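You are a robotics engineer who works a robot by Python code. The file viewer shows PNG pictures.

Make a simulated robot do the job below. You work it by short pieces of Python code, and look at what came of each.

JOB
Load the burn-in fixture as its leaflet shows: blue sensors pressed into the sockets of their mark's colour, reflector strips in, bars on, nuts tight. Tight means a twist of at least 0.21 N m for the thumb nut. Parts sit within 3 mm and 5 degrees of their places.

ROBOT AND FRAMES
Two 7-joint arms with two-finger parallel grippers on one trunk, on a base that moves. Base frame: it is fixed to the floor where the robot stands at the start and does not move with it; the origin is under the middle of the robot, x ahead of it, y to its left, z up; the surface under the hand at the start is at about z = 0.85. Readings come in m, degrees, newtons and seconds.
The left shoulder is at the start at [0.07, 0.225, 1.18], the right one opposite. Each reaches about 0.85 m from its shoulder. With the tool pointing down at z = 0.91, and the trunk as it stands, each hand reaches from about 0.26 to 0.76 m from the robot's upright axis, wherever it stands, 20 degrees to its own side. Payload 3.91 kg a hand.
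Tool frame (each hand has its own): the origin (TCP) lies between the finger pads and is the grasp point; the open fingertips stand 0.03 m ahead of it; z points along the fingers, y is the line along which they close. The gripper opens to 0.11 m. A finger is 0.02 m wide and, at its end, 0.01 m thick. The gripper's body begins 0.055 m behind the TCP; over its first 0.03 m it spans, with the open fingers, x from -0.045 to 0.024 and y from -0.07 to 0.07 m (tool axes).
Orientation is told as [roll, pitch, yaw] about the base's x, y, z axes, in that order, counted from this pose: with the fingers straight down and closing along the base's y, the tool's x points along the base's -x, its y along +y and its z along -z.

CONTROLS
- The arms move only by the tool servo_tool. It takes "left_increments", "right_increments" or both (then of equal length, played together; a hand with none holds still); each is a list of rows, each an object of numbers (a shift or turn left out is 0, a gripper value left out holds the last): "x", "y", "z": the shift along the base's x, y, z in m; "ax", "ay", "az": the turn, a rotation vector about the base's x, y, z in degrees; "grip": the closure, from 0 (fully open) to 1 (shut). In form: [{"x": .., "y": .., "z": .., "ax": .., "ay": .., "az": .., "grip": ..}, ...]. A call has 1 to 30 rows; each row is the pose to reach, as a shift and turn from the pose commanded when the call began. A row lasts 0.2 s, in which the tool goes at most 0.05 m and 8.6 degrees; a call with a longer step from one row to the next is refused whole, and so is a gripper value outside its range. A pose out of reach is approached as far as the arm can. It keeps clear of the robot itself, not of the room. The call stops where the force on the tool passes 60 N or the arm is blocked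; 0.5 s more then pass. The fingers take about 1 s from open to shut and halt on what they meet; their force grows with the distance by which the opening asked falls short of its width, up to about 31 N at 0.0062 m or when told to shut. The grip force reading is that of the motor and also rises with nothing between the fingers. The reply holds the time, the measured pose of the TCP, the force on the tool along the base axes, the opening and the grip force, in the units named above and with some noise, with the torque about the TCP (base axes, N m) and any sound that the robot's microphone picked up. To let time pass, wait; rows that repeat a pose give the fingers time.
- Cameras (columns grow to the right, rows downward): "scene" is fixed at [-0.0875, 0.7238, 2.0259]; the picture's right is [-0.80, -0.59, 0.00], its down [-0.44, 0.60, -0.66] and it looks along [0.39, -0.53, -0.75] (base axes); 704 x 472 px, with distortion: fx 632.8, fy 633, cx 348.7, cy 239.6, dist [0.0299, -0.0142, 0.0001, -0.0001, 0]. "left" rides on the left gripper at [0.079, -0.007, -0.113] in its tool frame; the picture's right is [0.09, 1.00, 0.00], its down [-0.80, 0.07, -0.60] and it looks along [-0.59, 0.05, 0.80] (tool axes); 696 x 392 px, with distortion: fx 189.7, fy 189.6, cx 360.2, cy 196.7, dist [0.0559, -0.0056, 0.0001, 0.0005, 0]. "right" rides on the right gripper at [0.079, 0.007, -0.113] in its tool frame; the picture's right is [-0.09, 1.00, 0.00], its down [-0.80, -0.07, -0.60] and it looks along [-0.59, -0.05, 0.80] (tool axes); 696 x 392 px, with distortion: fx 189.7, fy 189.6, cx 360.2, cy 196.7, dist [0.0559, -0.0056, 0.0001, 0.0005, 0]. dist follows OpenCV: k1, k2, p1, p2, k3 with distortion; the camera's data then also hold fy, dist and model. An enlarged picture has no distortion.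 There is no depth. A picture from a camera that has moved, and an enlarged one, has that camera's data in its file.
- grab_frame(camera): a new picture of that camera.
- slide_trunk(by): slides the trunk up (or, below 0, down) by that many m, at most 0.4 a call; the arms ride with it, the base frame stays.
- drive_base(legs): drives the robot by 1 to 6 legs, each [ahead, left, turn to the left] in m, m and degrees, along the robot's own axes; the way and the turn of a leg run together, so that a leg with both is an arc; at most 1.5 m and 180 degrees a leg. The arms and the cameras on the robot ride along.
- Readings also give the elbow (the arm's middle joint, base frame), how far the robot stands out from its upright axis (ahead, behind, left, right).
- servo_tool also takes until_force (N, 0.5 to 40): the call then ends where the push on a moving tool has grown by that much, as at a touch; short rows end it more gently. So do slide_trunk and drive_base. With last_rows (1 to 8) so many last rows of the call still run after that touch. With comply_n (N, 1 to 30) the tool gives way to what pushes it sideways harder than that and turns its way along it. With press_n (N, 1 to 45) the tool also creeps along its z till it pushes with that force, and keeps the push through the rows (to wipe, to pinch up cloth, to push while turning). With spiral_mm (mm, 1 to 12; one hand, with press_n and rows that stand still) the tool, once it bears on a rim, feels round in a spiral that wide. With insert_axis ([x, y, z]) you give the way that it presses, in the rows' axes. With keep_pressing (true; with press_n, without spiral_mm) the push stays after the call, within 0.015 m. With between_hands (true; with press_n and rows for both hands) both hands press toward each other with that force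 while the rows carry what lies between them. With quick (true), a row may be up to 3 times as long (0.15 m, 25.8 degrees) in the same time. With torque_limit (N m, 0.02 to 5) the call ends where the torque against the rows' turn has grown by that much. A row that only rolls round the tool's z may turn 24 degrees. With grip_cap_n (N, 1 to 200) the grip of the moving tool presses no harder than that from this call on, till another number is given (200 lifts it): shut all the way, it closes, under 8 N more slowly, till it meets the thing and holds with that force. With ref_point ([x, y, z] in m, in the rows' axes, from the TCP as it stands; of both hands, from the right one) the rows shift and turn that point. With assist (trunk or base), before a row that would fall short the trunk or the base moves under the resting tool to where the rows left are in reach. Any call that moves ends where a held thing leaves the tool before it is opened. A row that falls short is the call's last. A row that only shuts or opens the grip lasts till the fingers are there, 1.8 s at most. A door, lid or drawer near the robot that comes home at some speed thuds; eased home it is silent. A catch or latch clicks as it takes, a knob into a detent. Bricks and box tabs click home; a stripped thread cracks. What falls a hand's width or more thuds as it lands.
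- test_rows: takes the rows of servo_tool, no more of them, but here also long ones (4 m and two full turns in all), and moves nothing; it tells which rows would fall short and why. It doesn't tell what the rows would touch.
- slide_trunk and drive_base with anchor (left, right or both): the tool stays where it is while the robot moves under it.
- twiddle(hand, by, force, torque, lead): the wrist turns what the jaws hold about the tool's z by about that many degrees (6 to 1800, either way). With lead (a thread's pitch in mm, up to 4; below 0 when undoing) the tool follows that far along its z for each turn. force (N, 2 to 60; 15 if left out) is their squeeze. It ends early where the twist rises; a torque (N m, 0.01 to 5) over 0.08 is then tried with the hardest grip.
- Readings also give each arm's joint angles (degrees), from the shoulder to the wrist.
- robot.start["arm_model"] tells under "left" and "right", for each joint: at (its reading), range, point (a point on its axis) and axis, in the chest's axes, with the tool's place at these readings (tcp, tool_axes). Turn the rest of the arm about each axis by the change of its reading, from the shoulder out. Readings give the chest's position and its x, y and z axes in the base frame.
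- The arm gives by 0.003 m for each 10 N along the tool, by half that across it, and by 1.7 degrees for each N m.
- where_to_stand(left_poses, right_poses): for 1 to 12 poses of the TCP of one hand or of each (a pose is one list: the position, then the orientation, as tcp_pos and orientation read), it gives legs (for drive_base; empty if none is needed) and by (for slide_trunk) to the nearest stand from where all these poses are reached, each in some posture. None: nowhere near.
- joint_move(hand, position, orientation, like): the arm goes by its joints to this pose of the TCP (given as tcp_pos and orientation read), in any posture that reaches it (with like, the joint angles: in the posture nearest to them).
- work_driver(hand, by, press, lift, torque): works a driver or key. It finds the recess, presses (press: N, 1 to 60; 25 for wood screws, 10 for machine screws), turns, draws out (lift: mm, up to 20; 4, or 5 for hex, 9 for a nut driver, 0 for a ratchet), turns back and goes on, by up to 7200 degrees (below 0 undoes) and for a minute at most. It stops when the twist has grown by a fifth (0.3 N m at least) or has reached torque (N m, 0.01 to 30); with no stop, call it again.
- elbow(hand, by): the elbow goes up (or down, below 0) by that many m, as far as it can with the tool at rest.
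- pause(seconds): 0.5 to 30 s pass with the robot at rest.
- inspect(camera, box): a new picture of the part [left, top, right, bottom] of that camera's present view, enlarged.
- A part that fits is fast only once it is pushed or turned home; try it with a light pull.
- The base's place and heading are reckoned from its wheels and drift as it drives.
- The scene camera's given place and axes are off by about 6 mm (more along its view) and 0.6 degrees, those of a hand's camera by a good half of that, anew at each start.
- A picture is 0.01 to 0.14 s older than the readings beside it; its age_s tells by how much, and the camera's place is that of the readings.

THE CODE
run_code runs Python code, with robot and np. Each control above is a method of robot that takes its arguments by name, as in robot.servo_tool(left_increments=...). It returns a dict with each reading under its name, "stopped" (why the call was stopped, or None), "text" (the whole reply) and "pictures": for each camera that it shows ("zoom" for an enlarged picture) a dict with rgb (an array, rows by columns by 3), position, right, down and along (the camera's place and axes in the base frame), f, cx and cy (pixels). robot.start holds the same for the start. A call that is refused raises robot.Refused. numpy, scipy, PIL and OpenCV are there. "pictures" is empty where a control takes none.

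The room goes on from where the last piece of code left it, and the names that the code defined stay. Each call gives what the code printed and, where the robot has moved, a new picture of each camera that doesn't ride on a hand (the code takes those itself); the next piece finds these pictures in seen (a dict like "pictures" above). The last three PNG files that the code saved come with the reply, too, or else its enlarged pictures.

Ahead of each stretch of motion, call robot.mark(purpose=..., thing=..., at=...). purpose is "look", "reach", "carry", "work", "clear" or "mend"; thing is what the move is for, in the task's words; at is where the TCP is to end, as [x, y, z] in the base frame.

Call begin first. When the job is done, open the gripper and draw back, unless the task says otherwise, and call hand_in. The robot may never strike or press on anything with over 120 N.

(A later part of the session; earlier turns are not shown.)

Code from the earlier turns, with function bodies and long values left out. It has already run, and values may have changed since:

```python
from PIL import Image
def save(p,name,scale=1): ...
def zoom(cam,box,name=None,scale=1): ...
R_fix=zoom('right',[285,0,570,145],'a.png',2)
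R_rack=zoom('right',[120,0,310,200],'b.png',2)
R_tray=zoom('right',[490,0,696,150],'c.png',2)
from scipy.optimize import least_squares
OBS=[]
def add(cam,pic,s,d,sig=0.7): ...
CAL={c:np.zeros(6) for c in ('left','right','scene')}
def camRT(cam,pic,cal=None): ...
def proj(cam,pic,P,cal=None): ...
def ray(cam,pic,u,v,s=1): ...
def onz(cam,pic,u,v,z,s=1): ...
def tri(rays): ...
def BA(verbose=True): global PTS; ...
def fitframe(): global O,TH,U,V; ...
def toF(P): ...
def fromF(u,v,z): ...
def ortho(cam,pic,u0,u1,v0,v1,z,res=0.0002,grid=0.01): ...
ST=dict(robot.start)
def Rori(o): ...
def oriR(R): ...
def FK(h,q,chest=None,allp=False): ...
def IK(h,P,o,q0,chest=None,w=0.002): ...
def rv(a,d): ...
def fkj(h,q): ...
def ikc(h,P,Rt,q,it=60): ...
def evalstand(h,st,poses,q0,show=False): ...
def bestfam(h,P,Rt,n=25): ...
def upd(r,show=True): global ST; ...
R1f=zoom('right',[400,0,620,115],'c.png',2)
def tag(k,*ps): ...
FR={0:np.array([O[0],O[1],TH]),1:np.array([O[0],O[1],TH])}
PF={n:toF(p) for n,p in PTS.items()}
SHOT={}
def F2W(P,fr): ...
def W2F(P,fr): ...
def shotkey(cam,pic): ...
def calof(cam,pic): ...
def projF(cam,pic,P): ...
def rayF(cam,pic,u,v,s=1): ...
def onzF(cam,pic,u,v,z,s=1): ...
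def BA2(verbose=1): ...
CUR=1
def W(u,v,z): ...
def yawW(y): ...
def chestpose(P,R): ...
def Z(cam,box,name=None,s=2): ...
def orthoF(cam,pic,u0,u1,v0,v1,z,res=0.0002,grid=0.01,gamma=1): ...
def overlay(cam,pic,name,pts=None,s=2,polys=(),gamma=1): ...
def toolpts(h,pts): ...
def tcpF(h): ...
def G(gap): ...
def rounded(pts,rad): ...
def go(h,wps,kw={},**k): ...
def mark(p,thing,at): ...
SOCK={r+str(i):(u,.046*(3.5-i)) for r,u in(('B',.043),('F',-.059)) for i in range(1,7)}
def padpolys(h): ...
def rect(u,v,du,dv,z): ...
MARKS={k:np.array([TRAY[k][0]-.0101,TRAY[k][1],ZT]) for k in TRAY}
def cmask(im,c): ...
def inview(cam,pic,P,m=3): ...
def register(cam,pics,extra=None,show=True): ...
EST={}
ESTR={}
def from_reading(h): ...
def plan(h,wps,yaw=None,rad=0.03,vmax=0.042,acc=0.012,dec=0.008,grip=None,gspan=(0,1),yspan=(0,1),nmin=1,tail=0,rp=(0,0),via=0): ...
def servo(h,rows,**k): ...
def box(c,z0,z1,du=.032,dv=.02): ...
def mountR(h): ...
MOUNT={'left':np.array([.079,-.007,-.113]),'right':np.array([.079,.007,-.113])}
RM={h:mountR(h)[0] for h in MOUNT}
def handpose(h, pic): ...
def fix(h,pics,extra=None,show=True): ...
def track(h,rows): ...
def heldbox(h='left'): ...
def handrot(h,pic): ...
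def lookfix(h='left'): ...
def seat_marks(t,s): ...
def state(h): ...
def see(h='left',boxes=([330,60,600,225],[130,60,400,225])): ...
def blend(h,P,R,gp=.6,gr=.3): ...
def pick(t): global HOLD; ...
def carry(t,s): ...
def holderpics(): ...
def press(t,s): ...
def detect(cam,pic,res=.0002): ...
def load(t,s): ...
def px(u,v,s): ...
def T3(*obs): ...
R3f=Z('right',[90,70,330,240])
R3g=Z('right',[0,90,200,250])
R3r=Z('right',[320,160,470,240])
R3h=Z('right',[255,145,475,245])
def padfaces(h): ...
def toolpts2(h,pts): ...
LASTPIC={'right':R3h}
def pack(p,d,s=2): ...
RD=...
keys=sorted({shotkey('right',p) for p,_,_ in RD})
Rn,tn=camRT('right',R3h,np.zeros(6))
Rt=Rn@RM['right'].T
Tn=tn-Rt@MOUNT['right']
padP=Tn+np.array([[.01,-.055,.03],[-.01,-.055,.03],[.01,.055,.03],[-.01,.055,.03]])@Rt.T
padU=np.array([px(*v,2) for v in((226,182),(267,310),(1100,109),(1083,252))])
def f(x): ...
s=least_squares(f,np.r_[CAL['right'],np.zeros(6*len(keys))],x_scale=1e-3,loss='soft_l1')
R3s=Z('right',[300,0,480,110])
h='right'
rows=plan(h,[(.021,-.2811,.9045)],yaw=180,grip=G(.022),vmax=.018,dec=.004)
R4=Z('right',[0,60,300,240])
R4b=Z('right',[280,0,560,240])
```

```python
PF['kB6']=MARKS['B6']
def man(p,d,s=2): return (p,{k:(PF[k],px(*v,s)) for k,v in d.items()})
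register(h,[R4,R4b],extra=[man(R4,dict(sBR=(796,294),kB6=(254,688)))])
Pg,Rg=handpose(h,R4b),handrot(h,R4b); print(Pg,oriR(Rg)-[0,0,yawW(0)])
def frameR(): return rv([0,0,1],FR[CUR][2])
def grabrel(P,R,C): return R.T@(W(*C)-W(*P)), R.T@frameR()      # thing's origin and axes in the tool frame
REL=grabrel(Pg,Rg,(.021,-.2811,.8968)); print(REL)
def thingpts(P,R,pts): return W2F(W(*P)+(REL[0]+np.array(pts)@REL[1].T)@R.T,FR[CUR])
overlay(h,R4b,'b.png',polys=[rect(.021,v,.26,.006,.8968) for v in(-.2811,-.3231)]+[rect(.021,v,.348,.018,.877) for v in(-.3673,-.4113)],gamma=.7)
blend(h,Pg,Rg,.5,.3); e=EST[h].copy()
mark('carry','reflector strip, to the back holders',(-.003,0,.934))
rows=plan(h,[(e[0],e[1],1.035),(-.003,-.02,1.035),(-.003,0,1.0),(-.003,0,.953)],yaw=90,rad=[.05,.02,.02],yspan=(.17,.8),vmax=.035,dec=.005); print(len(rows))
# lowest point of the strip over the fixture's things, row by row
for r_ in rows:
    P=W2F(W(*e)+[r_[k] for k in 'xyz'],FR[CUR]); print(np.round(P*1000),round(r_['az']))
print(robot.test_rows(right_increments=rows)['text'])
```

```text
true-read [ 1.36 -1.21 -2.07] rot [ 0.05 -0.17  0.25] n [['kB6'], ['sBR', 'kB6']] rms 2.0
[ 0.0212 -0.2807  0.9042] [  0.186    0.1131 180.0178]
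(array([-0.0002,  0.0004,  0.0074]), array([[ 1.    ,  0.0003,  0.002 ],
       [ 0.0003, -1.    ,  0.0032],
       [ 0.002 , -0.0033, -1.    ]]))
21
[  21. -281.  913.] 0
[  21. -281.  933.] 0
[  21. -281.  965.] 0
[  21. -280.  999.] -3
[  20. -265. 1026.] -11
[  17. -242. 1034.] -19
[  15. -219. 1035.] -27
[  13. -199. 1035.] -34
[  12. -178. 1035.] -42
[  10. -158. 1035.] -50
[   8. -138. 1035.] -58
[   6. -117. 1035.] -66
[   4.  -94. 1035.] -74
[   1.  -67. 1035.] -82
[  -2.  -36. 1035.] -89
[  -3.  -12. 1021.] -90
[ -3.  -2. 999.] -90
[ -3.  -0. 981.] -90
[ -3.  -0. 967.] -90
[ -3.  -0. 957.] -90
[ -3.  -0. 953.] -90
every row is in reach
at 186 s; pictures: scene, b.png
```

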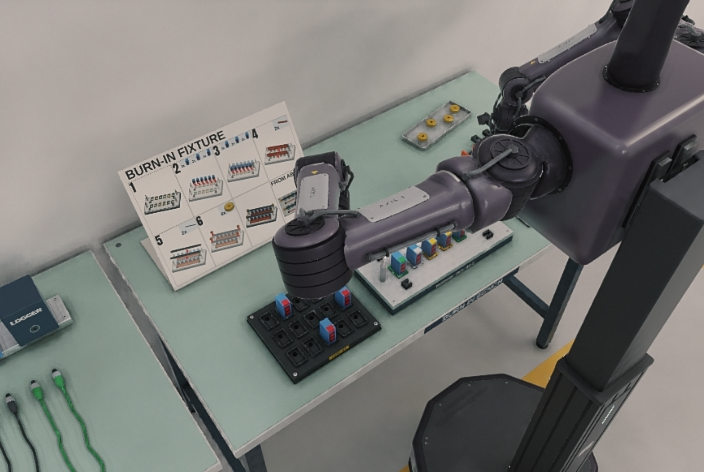

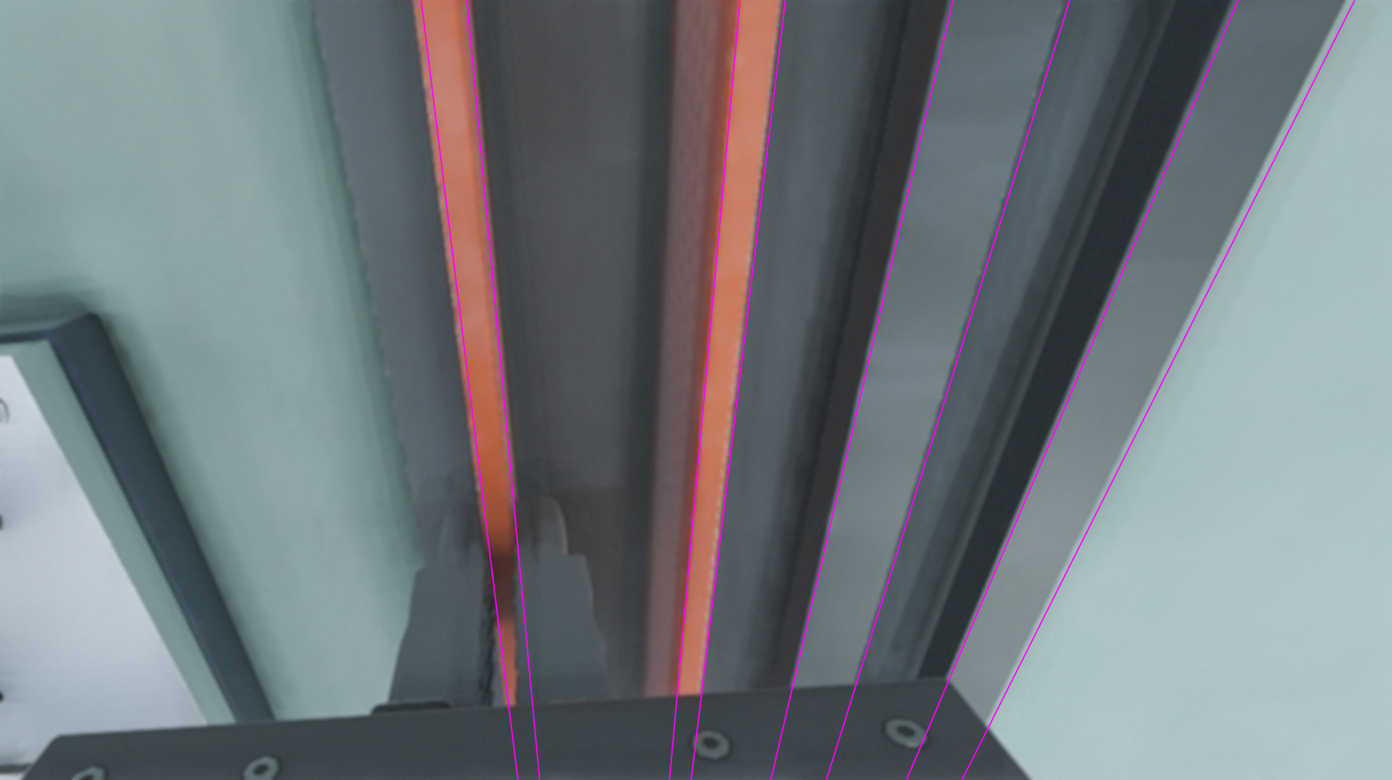

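```python
servo(h,rows)
R5=[Z('right',[130,0,400,150]),Z('right',[330,0,600,150]),Z('right',[130,100,400,250]),Z('right',[330,100,600,250])]
register(h,R5); P,R=handpose(h,R5[0]),handrot(h,R5[0]); print(P,oriR(R)-[0,0,yawW(0)])
def stripbox(P,R):
    b=box((0,0),-.044,0,.26,.006); return [thingpts(P,R,p) for p in b]
print(thingpts(P,R,[[-.13,0,-.044],[.13,0,-.044]]))
R5c=Z('right',[200,0,520,245]); overlay(h,R5c,'a.png',polys=stripbox(P,R))
Lp=[Z('left',[420,0,696,150]),Z('left',[420,100,696,230]),Z('left',[200,0,470,200])]; register('left',Lp)
uv=projF('left',dict(robot.grab_frame(camera='left')['pictures']['left'],stand=1),np.array([-.003,.12,.905])); print(uv)
Lz=Z('left',[int(uv[0]-45),int(uv[1]-26),int(uv[0]+45),int(uv[1]+26)]); overlay('left',Lz,'b.png',polys=stripbox(P,R),gamma=.7)
Z('scene',[370,190,500,290],'c.png',2)
```

```text
t 191.2 right tcp [ -3.8   0.8 953. ] rp [0.3 0. ] yaw 89.9 F [0.8 0.2 0.2] M [0.03 0.05 0.01] gap 0.0052 gf 30.9 | 
true-read [-1.   -1.45  0.27] rot [-0.05 -0.04  0.14] n [['kB5'], ['kF4', 'kF5'], ['kB3', 'kB4'], ['kF3', 'kF4']] rms 1.05
[-0.0046 -0.0005  0.9536] [ 0.2385  0.1    90.1445]
[[-0.0054  0.1297  0.9022]
 [-0.0048 -0.1303  0.9021]]
true-read [ 0.08 -0.72 -0.26] rot [ 0.05 -0.   -0.04] n [['kB1', 'kB2', 'yBR'], ['kF1', 'kF3', 'kF4', 'kF5'], ['kb2', 'km5', 'kf3', 'yBR', 'yFL']] rms 0.93
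[533.8005  86.9752]
at 191 s; pictures: scene, a.png, b.png, c.png
```

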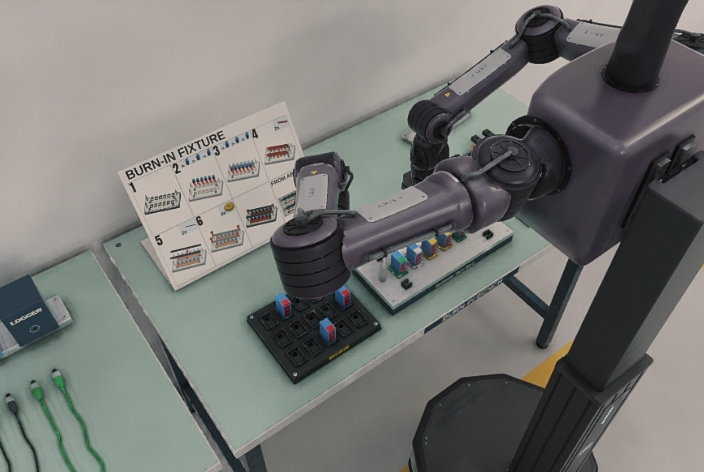

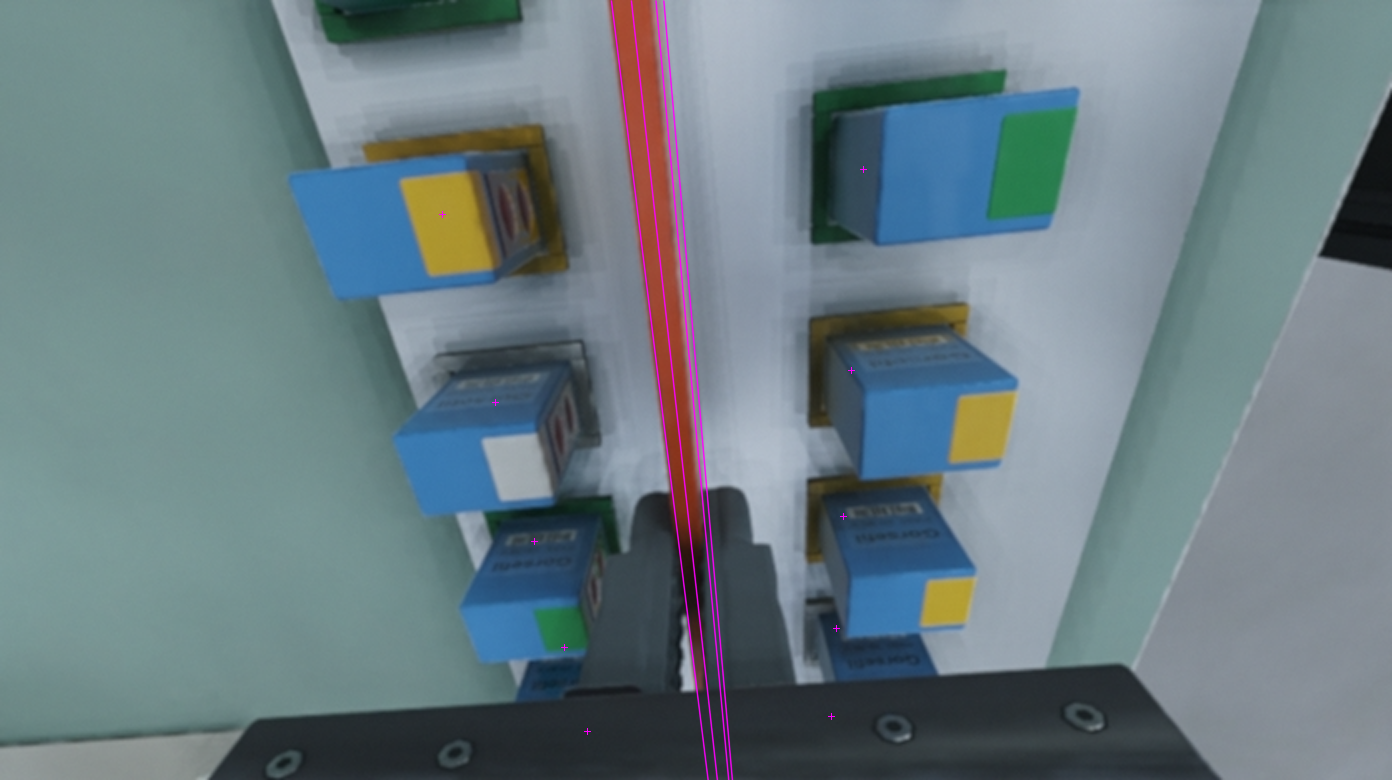

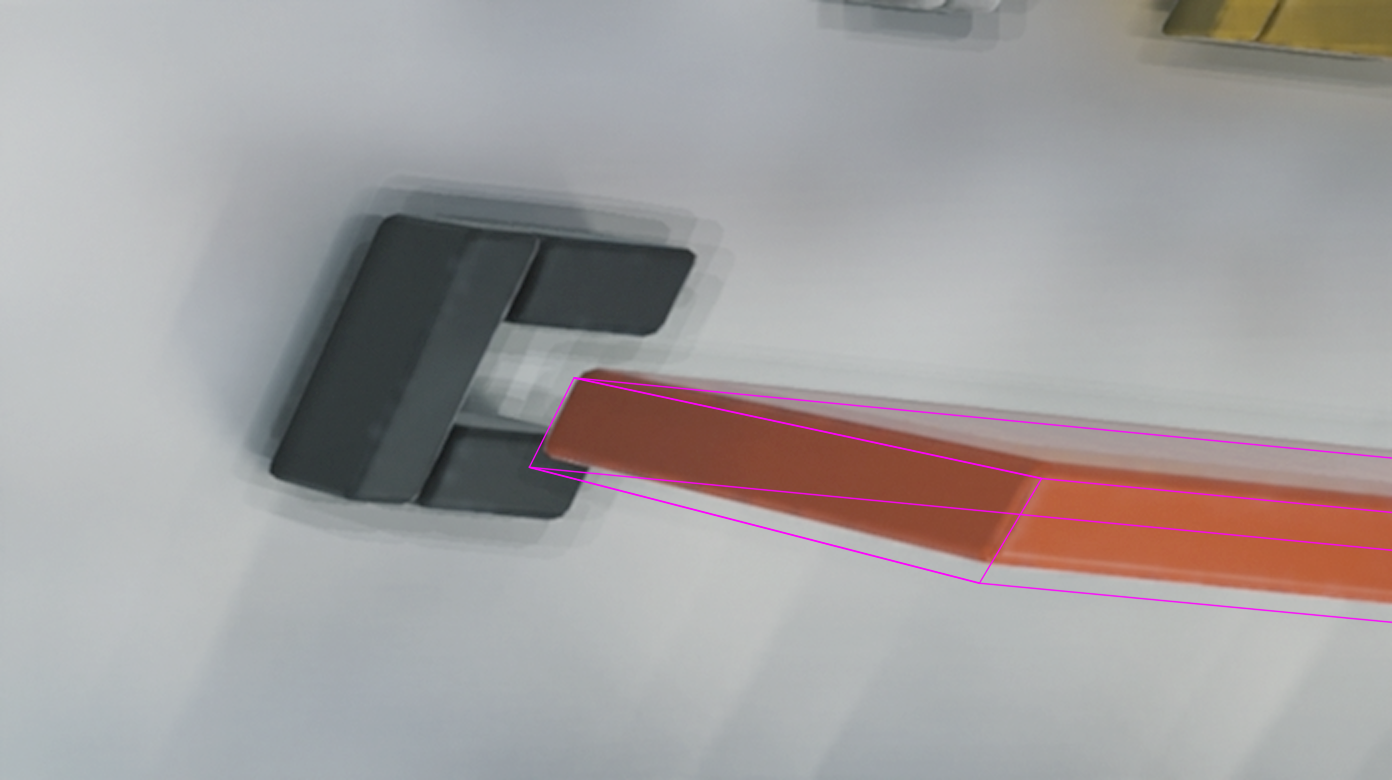

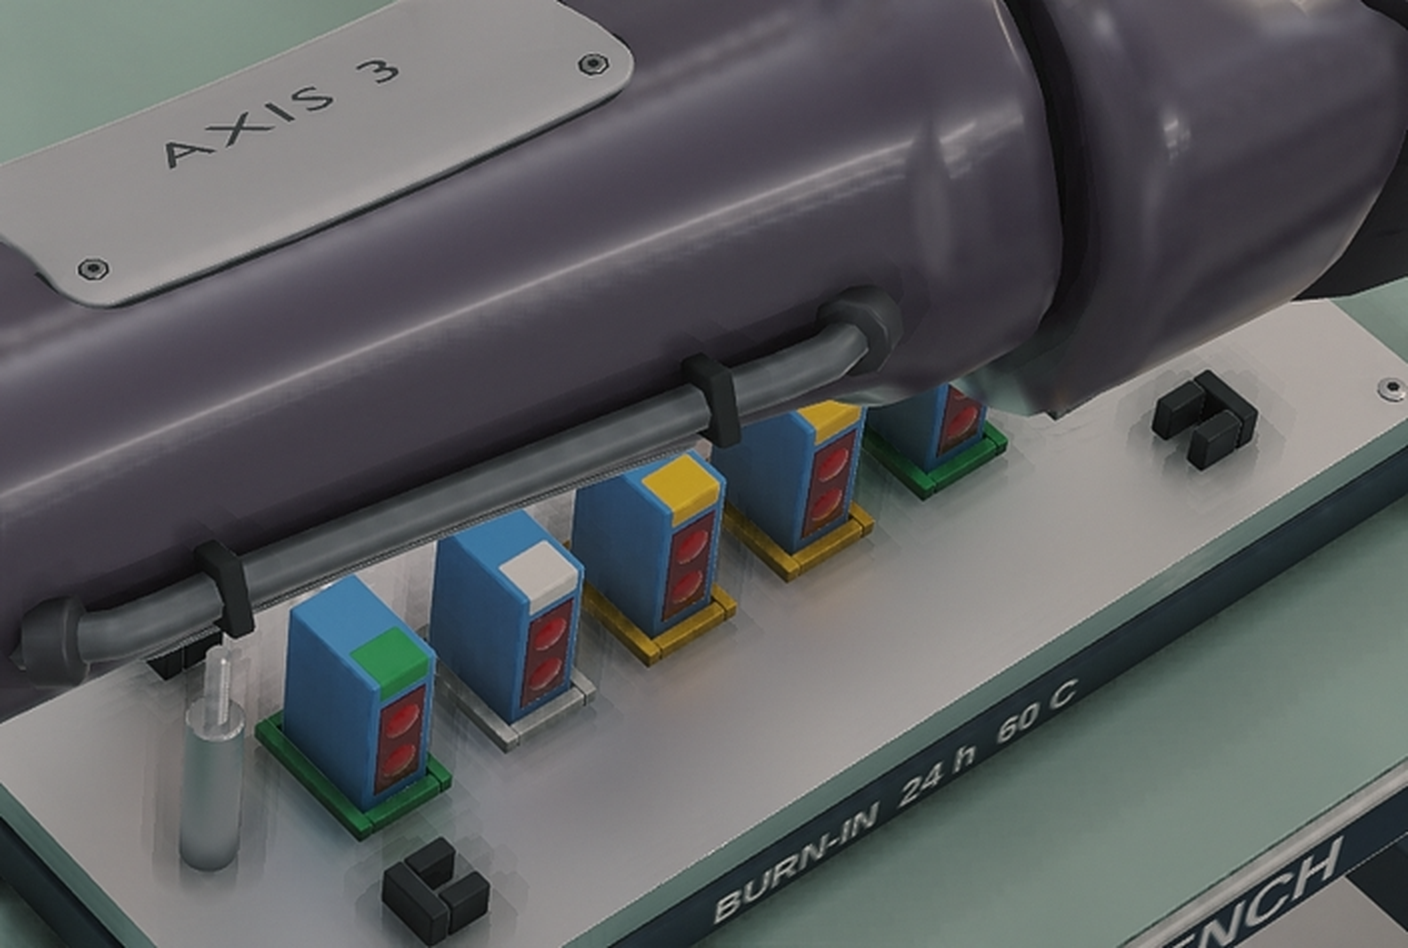

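```python
def rims(cam,pic,keys): return [rect(*SOCK[k],.041,.029,.8857) for k in keys]
a=orthoF('left',Lz,-.02,.012,.11,.145,.8937,res=.00008,grid=.005,gamma=.6); b=orthoF('left',Lz,-.02,.012,.11,.145,.9022,res=.00008,grid=.005,gamma=.6); c=orthoF('left',Lz,-.02,.012,.11,.145,.9462,res=.00008,grid=.005,gamma=.6)
Image.fromarray(np.hstack([a,b,c])).save('a.png')
R5d=Z('right',[270,0,430,160]); R5e=Z('right',[260,0,450,100])
a=orthoF('right',R5d,-.014,.006,-.11,.0,.9462,res=.00008,grid=.005,gamma=.7); b=orthoF('right',R5d,-.05,.035,-.11,.0,.8857,res=.00008*1.0,grid=.005,gamma=.7)
Image.fromarray(np.vstack([a,b])).save('b.png')
```

```text
at 191 s; pictures: a.png, b.png
```

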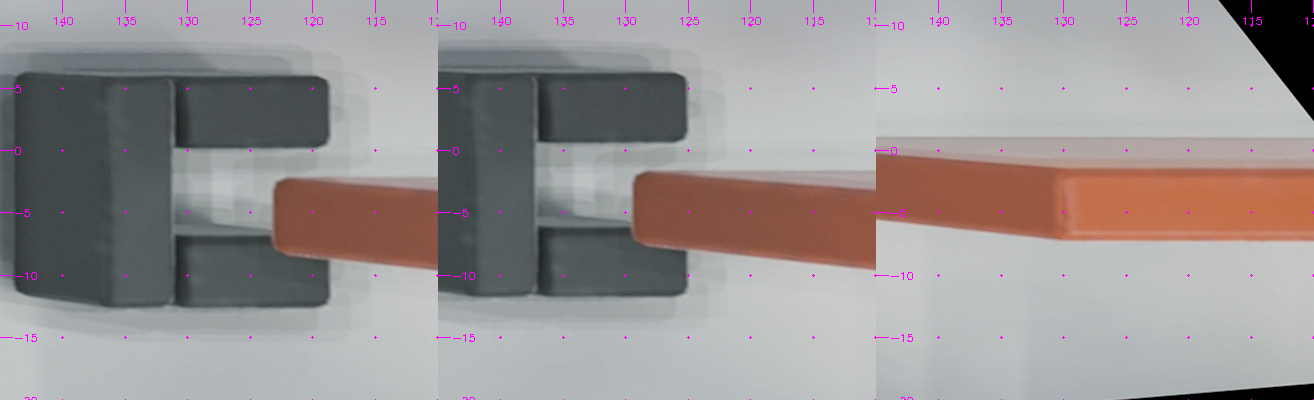

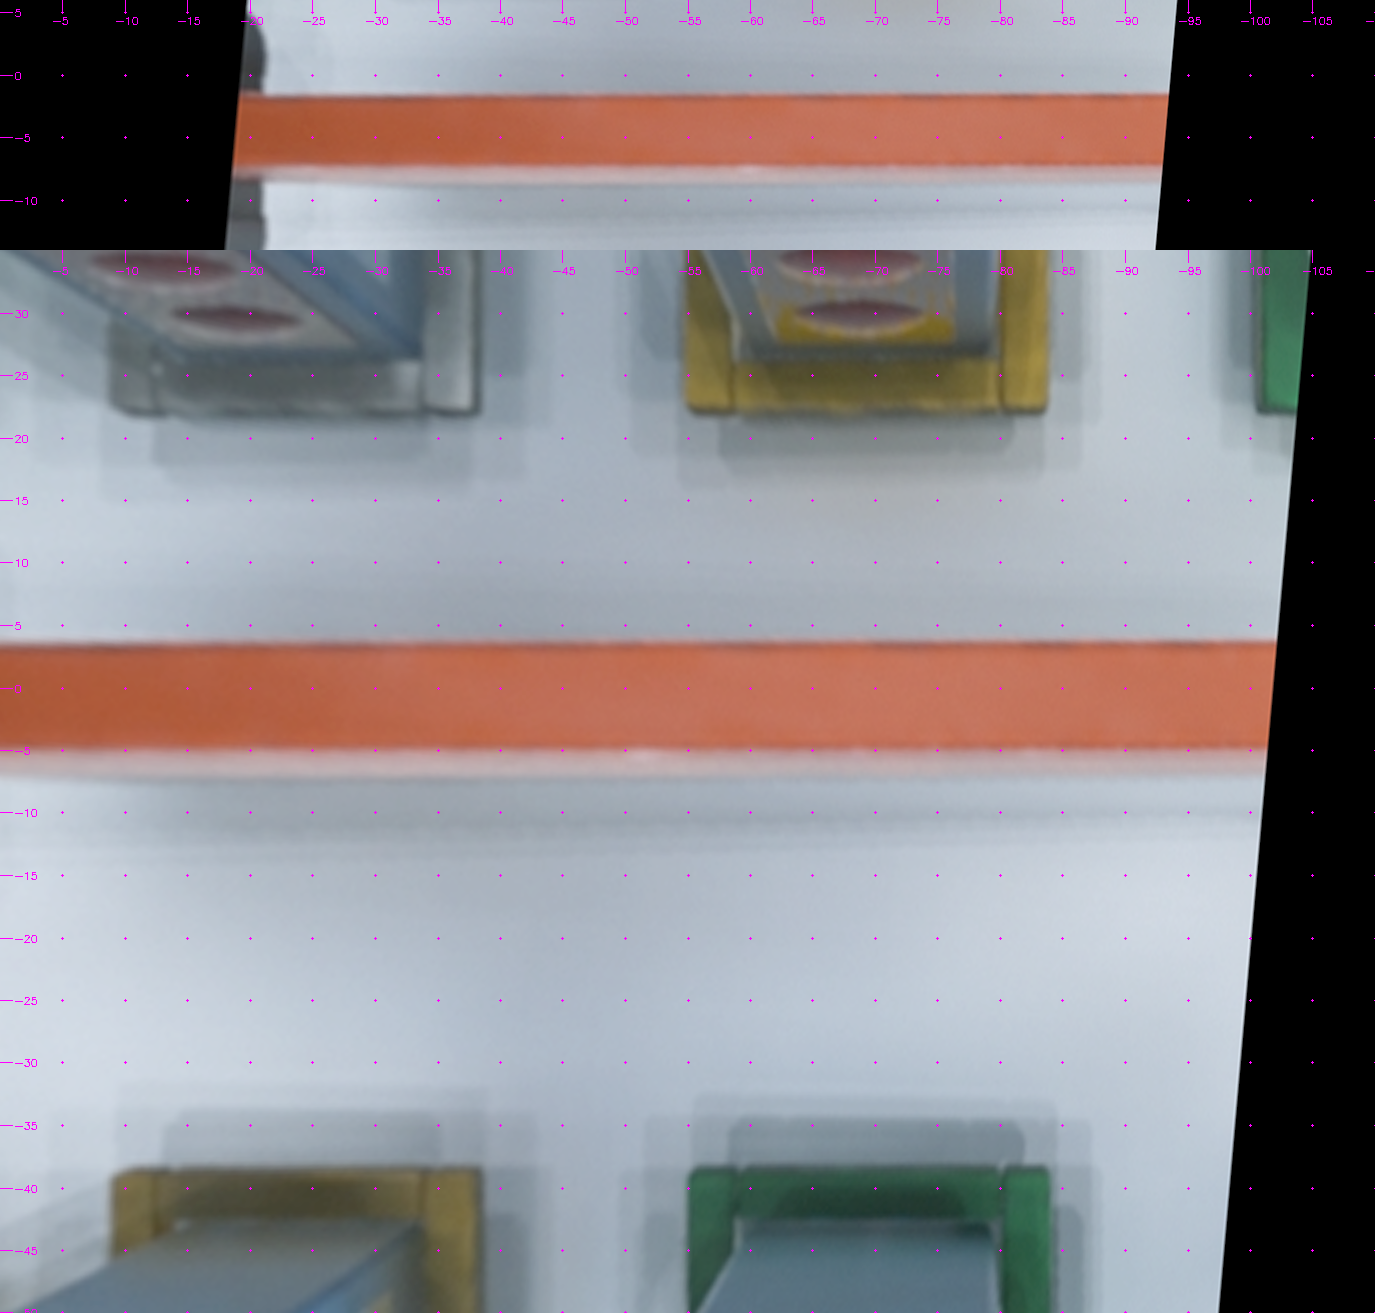

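```python
EST[h]=P.copy(); ESTR[h]=Rori([0,0,yawW(90)])
go(h,[(P[0]+.0013,P[1]+.0002,.9475)],vmax=.004,nmin=2)
def stripcheck(us,zb):
    global R5d,Lz
    R5=[Z('right',[130,0,400,150]),Z('right',[330,0,600,150]),Z('right',[130,100,400,250]),Z('right',[330,100,600,250])]
    register('right',R5,show=False); P,R=handpose('right',R5[0]),handrot('right',R5[0]); print(P,oriR(R)-[0,0,yawW(0)],thingpts(P,R,[[-.13,0,-.044],[.13,0,-.044]]))
    Lp=[Z('left',[420,0,696,150]),Z('left',[420,100,696,230]),Z('left',[200,0,470,200])]; register('left',Lp,show=False)
    full=dict(robot.grab_frame(camera='left')['pictures']['left'],stand=CUR)
    uv=projF('left',full,np.array([us,.12,.905])); Lz=Z('left',[int(uv[0]-45),int(uv[1]-26),int(uv[0]+45),int(uv[1]+26)])
    zt=P[2]-.0074
    row=[orthoF('left',Lz,us-.016,us+.016,.11,.145,z,res=.00008,grid=.005,gamma=.6) for z in(.8937,zb,zt)]
    R5d=Z('right',[270,0,430,160]); a=orthoF('right',R5d,us-.01,us+.01,-.11,-.005,zt,res=.00008,grid=.005,gamma=.7)
    t=np.hstack(row); w=min(t.shape[1],a.shape[1]); Image.fromarray(np.vstack([t[:,:w],a[:,:w]])).save('a.png')
    return P,R
P,R=stripcheck(-.003,.8965)
```

```text
t 191.8 right tcp [ -2.    2.  947.8] rp [0.3 0. ] yaw 89.9 F [-0.4  0.4 -1.5] M [0.01 0.01 0.03] gap 0.0052 gf 31.0 | 
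[-0.0031 -0.0005  0.9477] [ 0.2443  0.1528 90.2087] [[-0.004   0.1296  0.8962]
 [-0.0031 -0.1304  0.8963]]
at 192 s; pictures: scene, a.png
```

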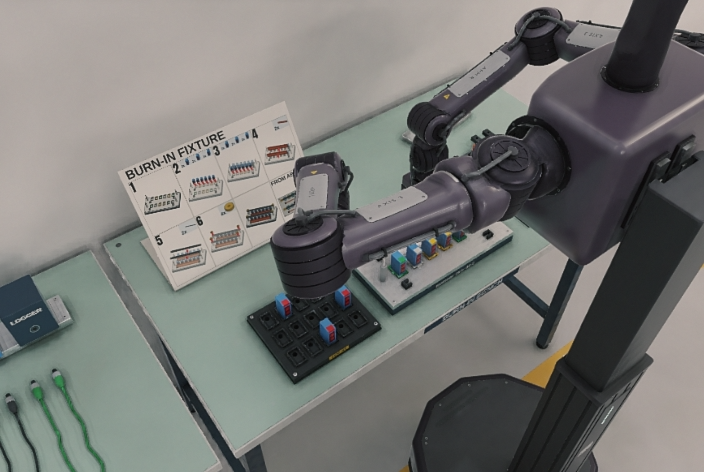

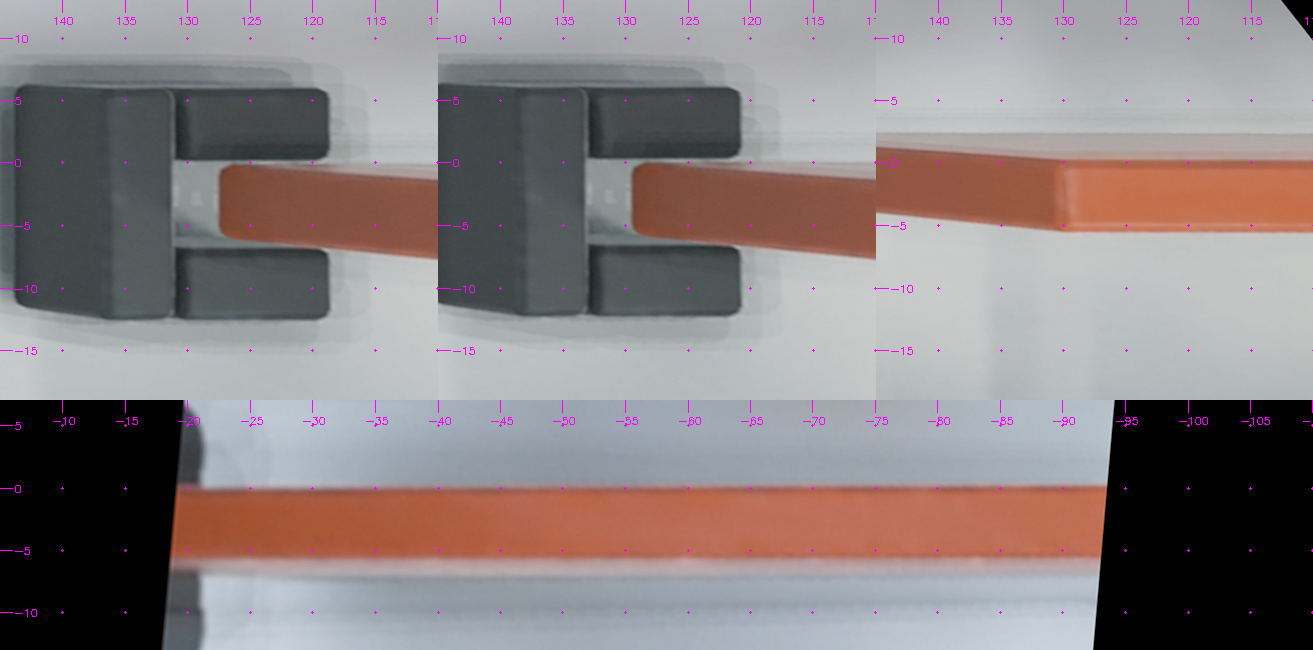

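```python
e=EST[h].copy()
go(h,[(e[0]-.0002,e[1]+.0001,e[2]-.002),(e[0]-.0002,e[1]+.0001,.931)],rad=.001,vmax=.003,kw=dict(until_force=6))
P,R=stripcheck(-.003,.8837)
```

```text
t 194.1 right tcp [ -1.6   0.9 932.4] rp [ 0.4 -0.1] yaw 90.0 F [-1.  -0.1 -0.4] M [-0.02  0.05  0.02] gap 0.0052 gf 31.3 | stopped in row 6 (right hand): the force on the tool changed by as much as was asked; the commanded pose now lies on the row's line, as far along as the tool got
[-0.0029 -0.0004  0.9333] [ 0.2285 -0.0083 90.0832] [[-0.0035  0.1299  0.8821]
 [-0.0032 -0.1301  0.8815]]
at 194 s; pictures: scene, a.png
```

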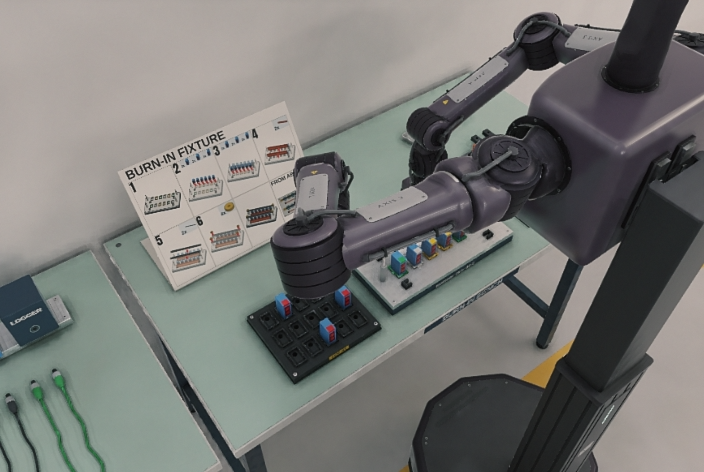

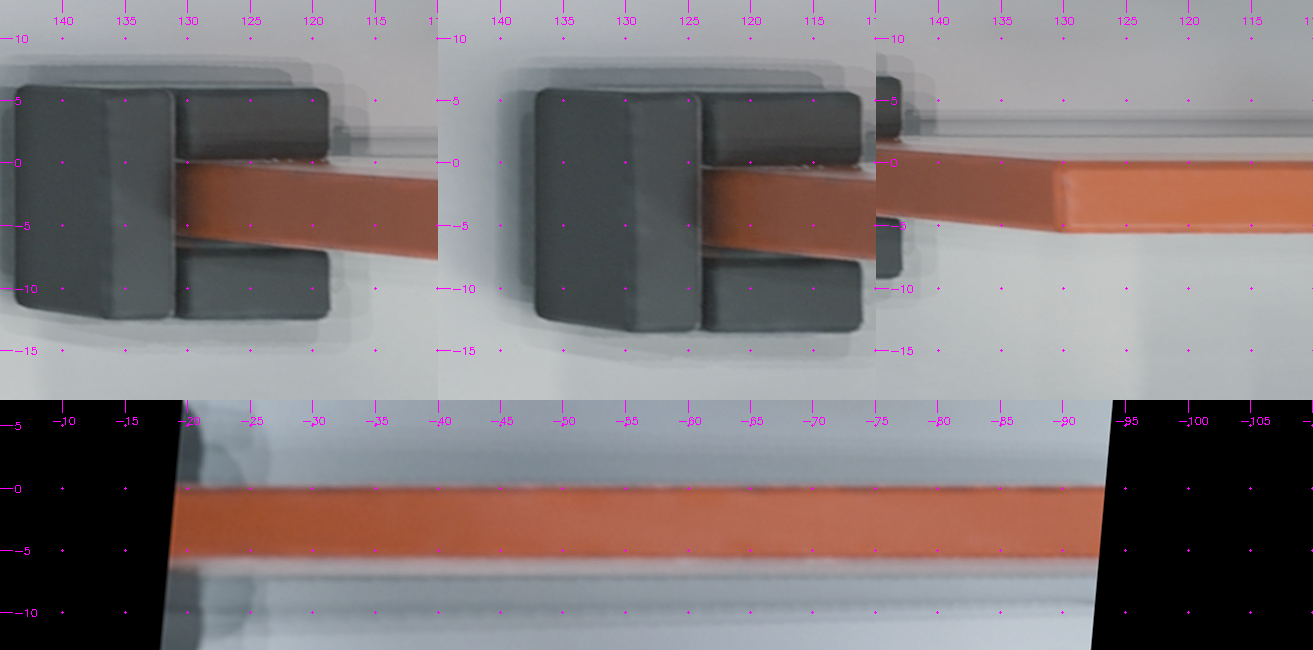

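```python
EST[h]=P.copy(); e=P.copy()
mark('clear','reflector strip',(e[0],e[1],1.0))
servo(h,[dict(grip=G(.02))])
mark('reach','second reflector strip',(.021,-.3231,.9045))
rows=plan(h,[(e[0],e[1],1.01),(.021,-.3231,1.01),(.021,-.3231,.945)],yaw=180,rad=[.03,.04],yspan=(.15,.85),dec=.006); print(len(rows))
servo(h,rows)
R4=Z('right',[0,60,300,240]); R4b=Z('right',[200,0,560,240]); LASTPIC[h]=R4b
print(list(detect(h,R4)))
RACK=lambda:[rect(.021,v,.26,.006,.8968) for v in(-.3231,)]+[rect(.021,v,.348,.018,.877) for v in(-.3673,-.4113)]
overlay(h,R4,'a.png',gamma=.7); overlay(h,R4b,'b.png',polys=RACK(),gamma=.7)
print(handpose(h,R4b),oriR(handrot(h,R4b))-[0,0,yawW(0)])
```

```text
t 194.6 right tcp [ -1.7   1.6 934.1] rp [0.3 0. ] yaw 90.0 F [ 0.2  0.1 -0.8] M [ 0.01 -0.01  0.03] gap 0.0202 gf 0.0 | 
20
t 199.2 right tcp [  21.1 -322.2  943.9] rp [ 0.2 -0.1] yaw 179.9 F [ 0.9 -0.3 -0.1] M [-0.02 -0.03 -0.01] gap 0.0202 gf 0.1 | 
[]
[ 0.0213 -0.321   0.9453] [  0.0517   0.0301 179.8756]
at 199 s; pictures: scene, a.png, b.png
```

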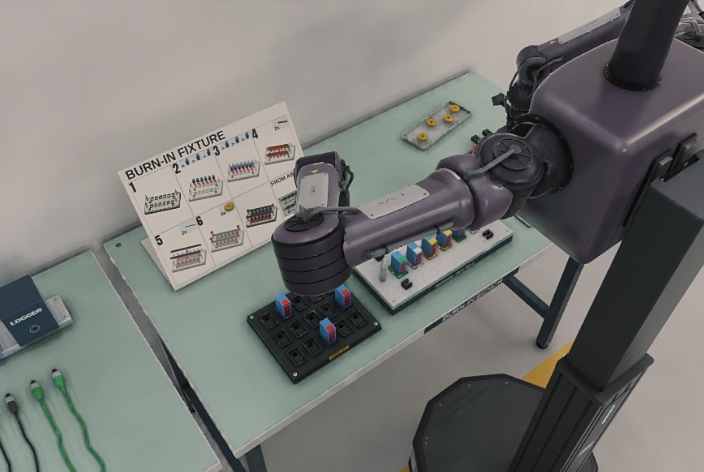

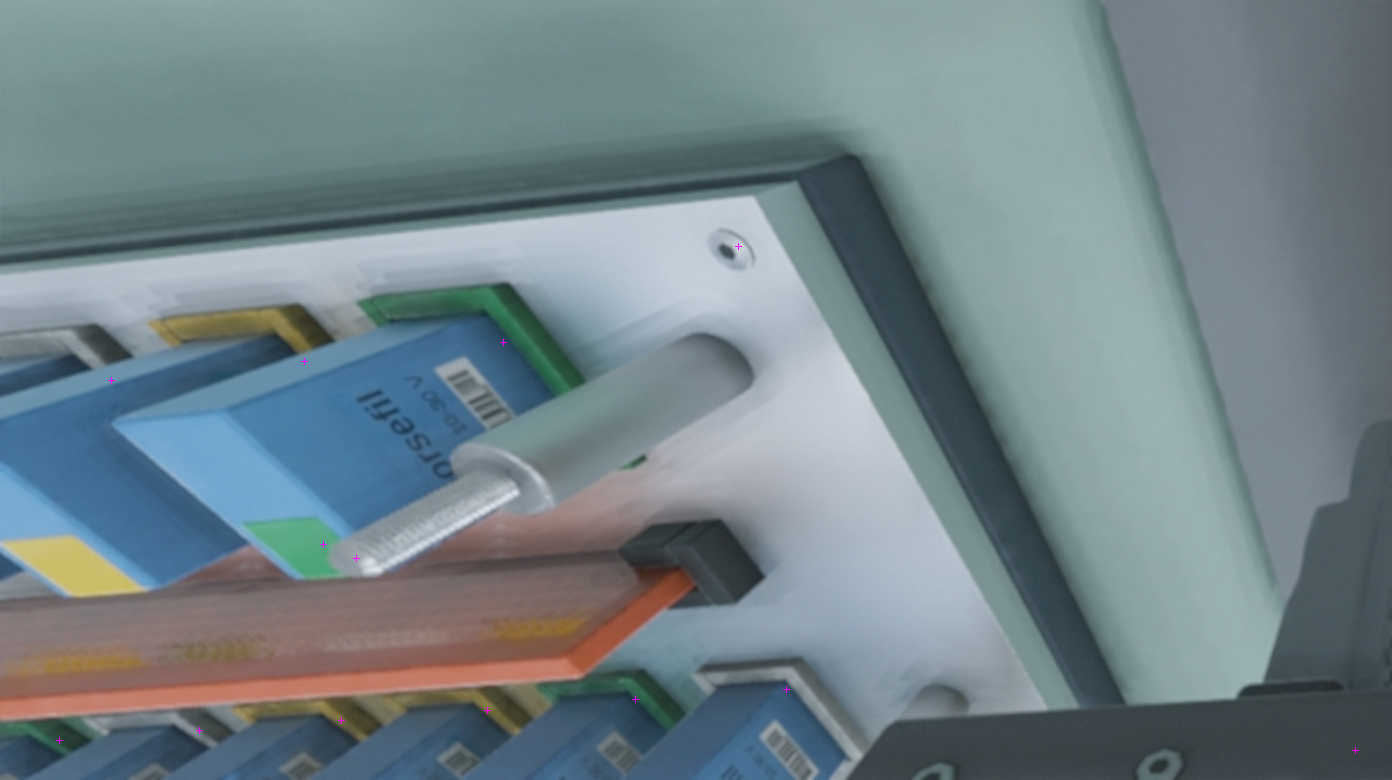

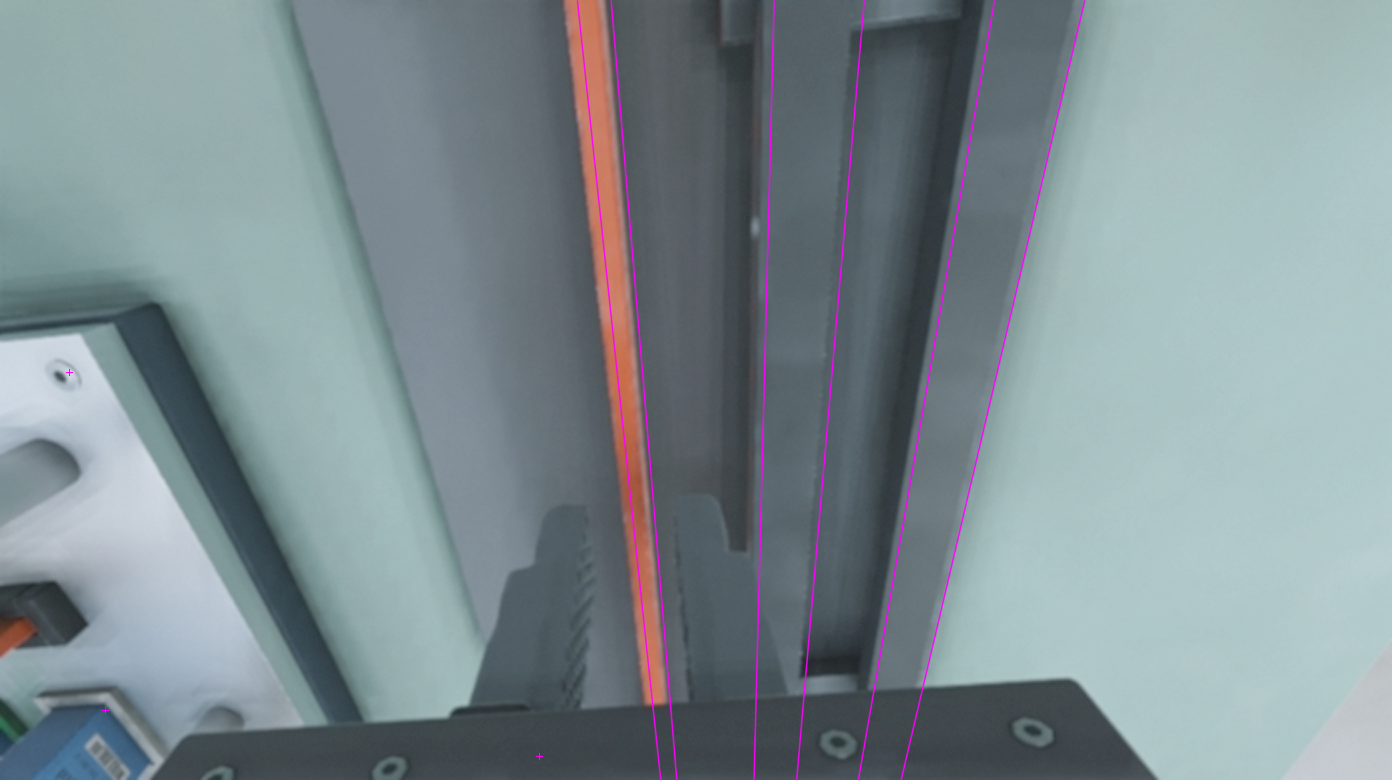

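```python
def register2(cam,pts=(),lines=(),auto=(),srot=.1,show=True):
    # pts: (pic,P,(u,v) at 2x); lines: (pic,A,B,(u,v) at 2x)
    pts=[(p,np.array(P),px(*uv,2)) for p,P,uv in pts]+[(p,P,uv) for p in auto for P,uv in detect(cam,p).values()]
    ss=np.array([np.radians(srot)]*3+[.003]*3)
    def f(x):
        c=CAL[cam]+x; r=[]
        for p,P,uv in pts: r+=list((proj(cam,p,F2W(P,FR[p['stand']]),c)-uv)/max(.5,p['f']/600*.7))
        for p,A,B,uv in lines:
            a,b=proj(cam,p,F2W(np.array([A,B]),FR[p['stand']]),c); d=(b-a)/np.linalg.norm(b-a); q=px(*uv,2)-a; r.append((d[0]*q[1]-d[1]*q[0])/max(.5,p['f']/600*.7))
        return np.r_[r,x/ss]
    s=least_squares(f,np.zeros(6),x_scale=1e-3,loss='soft_l1'); p=(pts or lines)[0][0]; SHOT[shotkey(cam,p)]=s.x
    P,R=handpose(cam,p),handrot(cam,p)
    if show: print('seen',np.round(P*1000,1),'vs tracked',np.round((P-EST[cam])*1000,1),np.round(oriR(R)-[0,0,yawW(0)],2),'res',np.round(s.fun[:-6],1))
    return P,R
def uline(v,z): return [-.03,v,z],[.1,v,z]
P,R=register2(h,[(R4,PF['sBR'],(728,251)),(R4,PF['tBR'],(343,559))],[(R4b,*uline(-.3201,.8965),(565,5)),(R4b,*uline(-.3201,.8965),(645,700)),(R4b,*uline(-.4203,.877),(1073,5)),(R4b,*uline(-.4203,.877),(919,680))])
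blend(h,P,R,.8,.5)
rows=plan(h,[(.021,-.3231,.9045)],yaw=180,vmax=.014,dec=.004)
servo(h,rows+[dict(rows[-1],grip=1.0)])
R4=Z('right',[0,60,300,240]); R4b=Z('right',[200,0,560,240]); LASTPIC[h]=R4b
overlay(h,R4,'a.png',gamma=.7); overlay(h,R4b,'b.png',polys=RACK(),gamma=.7)
```

```text
seen [  21.5 -323.2  945.1] vs tracked [ 0.5 -0.1  0.1] [ -0.01   0.07 179.88] res [ 0.5 -2.9 -0.1  1.3 -0.2 -0.3  0.3  0.4]
t 201.3 right tcp [  21.9 -322.2  903.4] rp [ 0.2 -0.2] yaw 180.0 F [ 0.4 -0.4  0.1] M [-0.01 -0.03  0.02] gap 0.0053 gf 31.1 |
at 201 s; pictures: scene, a.png, b.png
```

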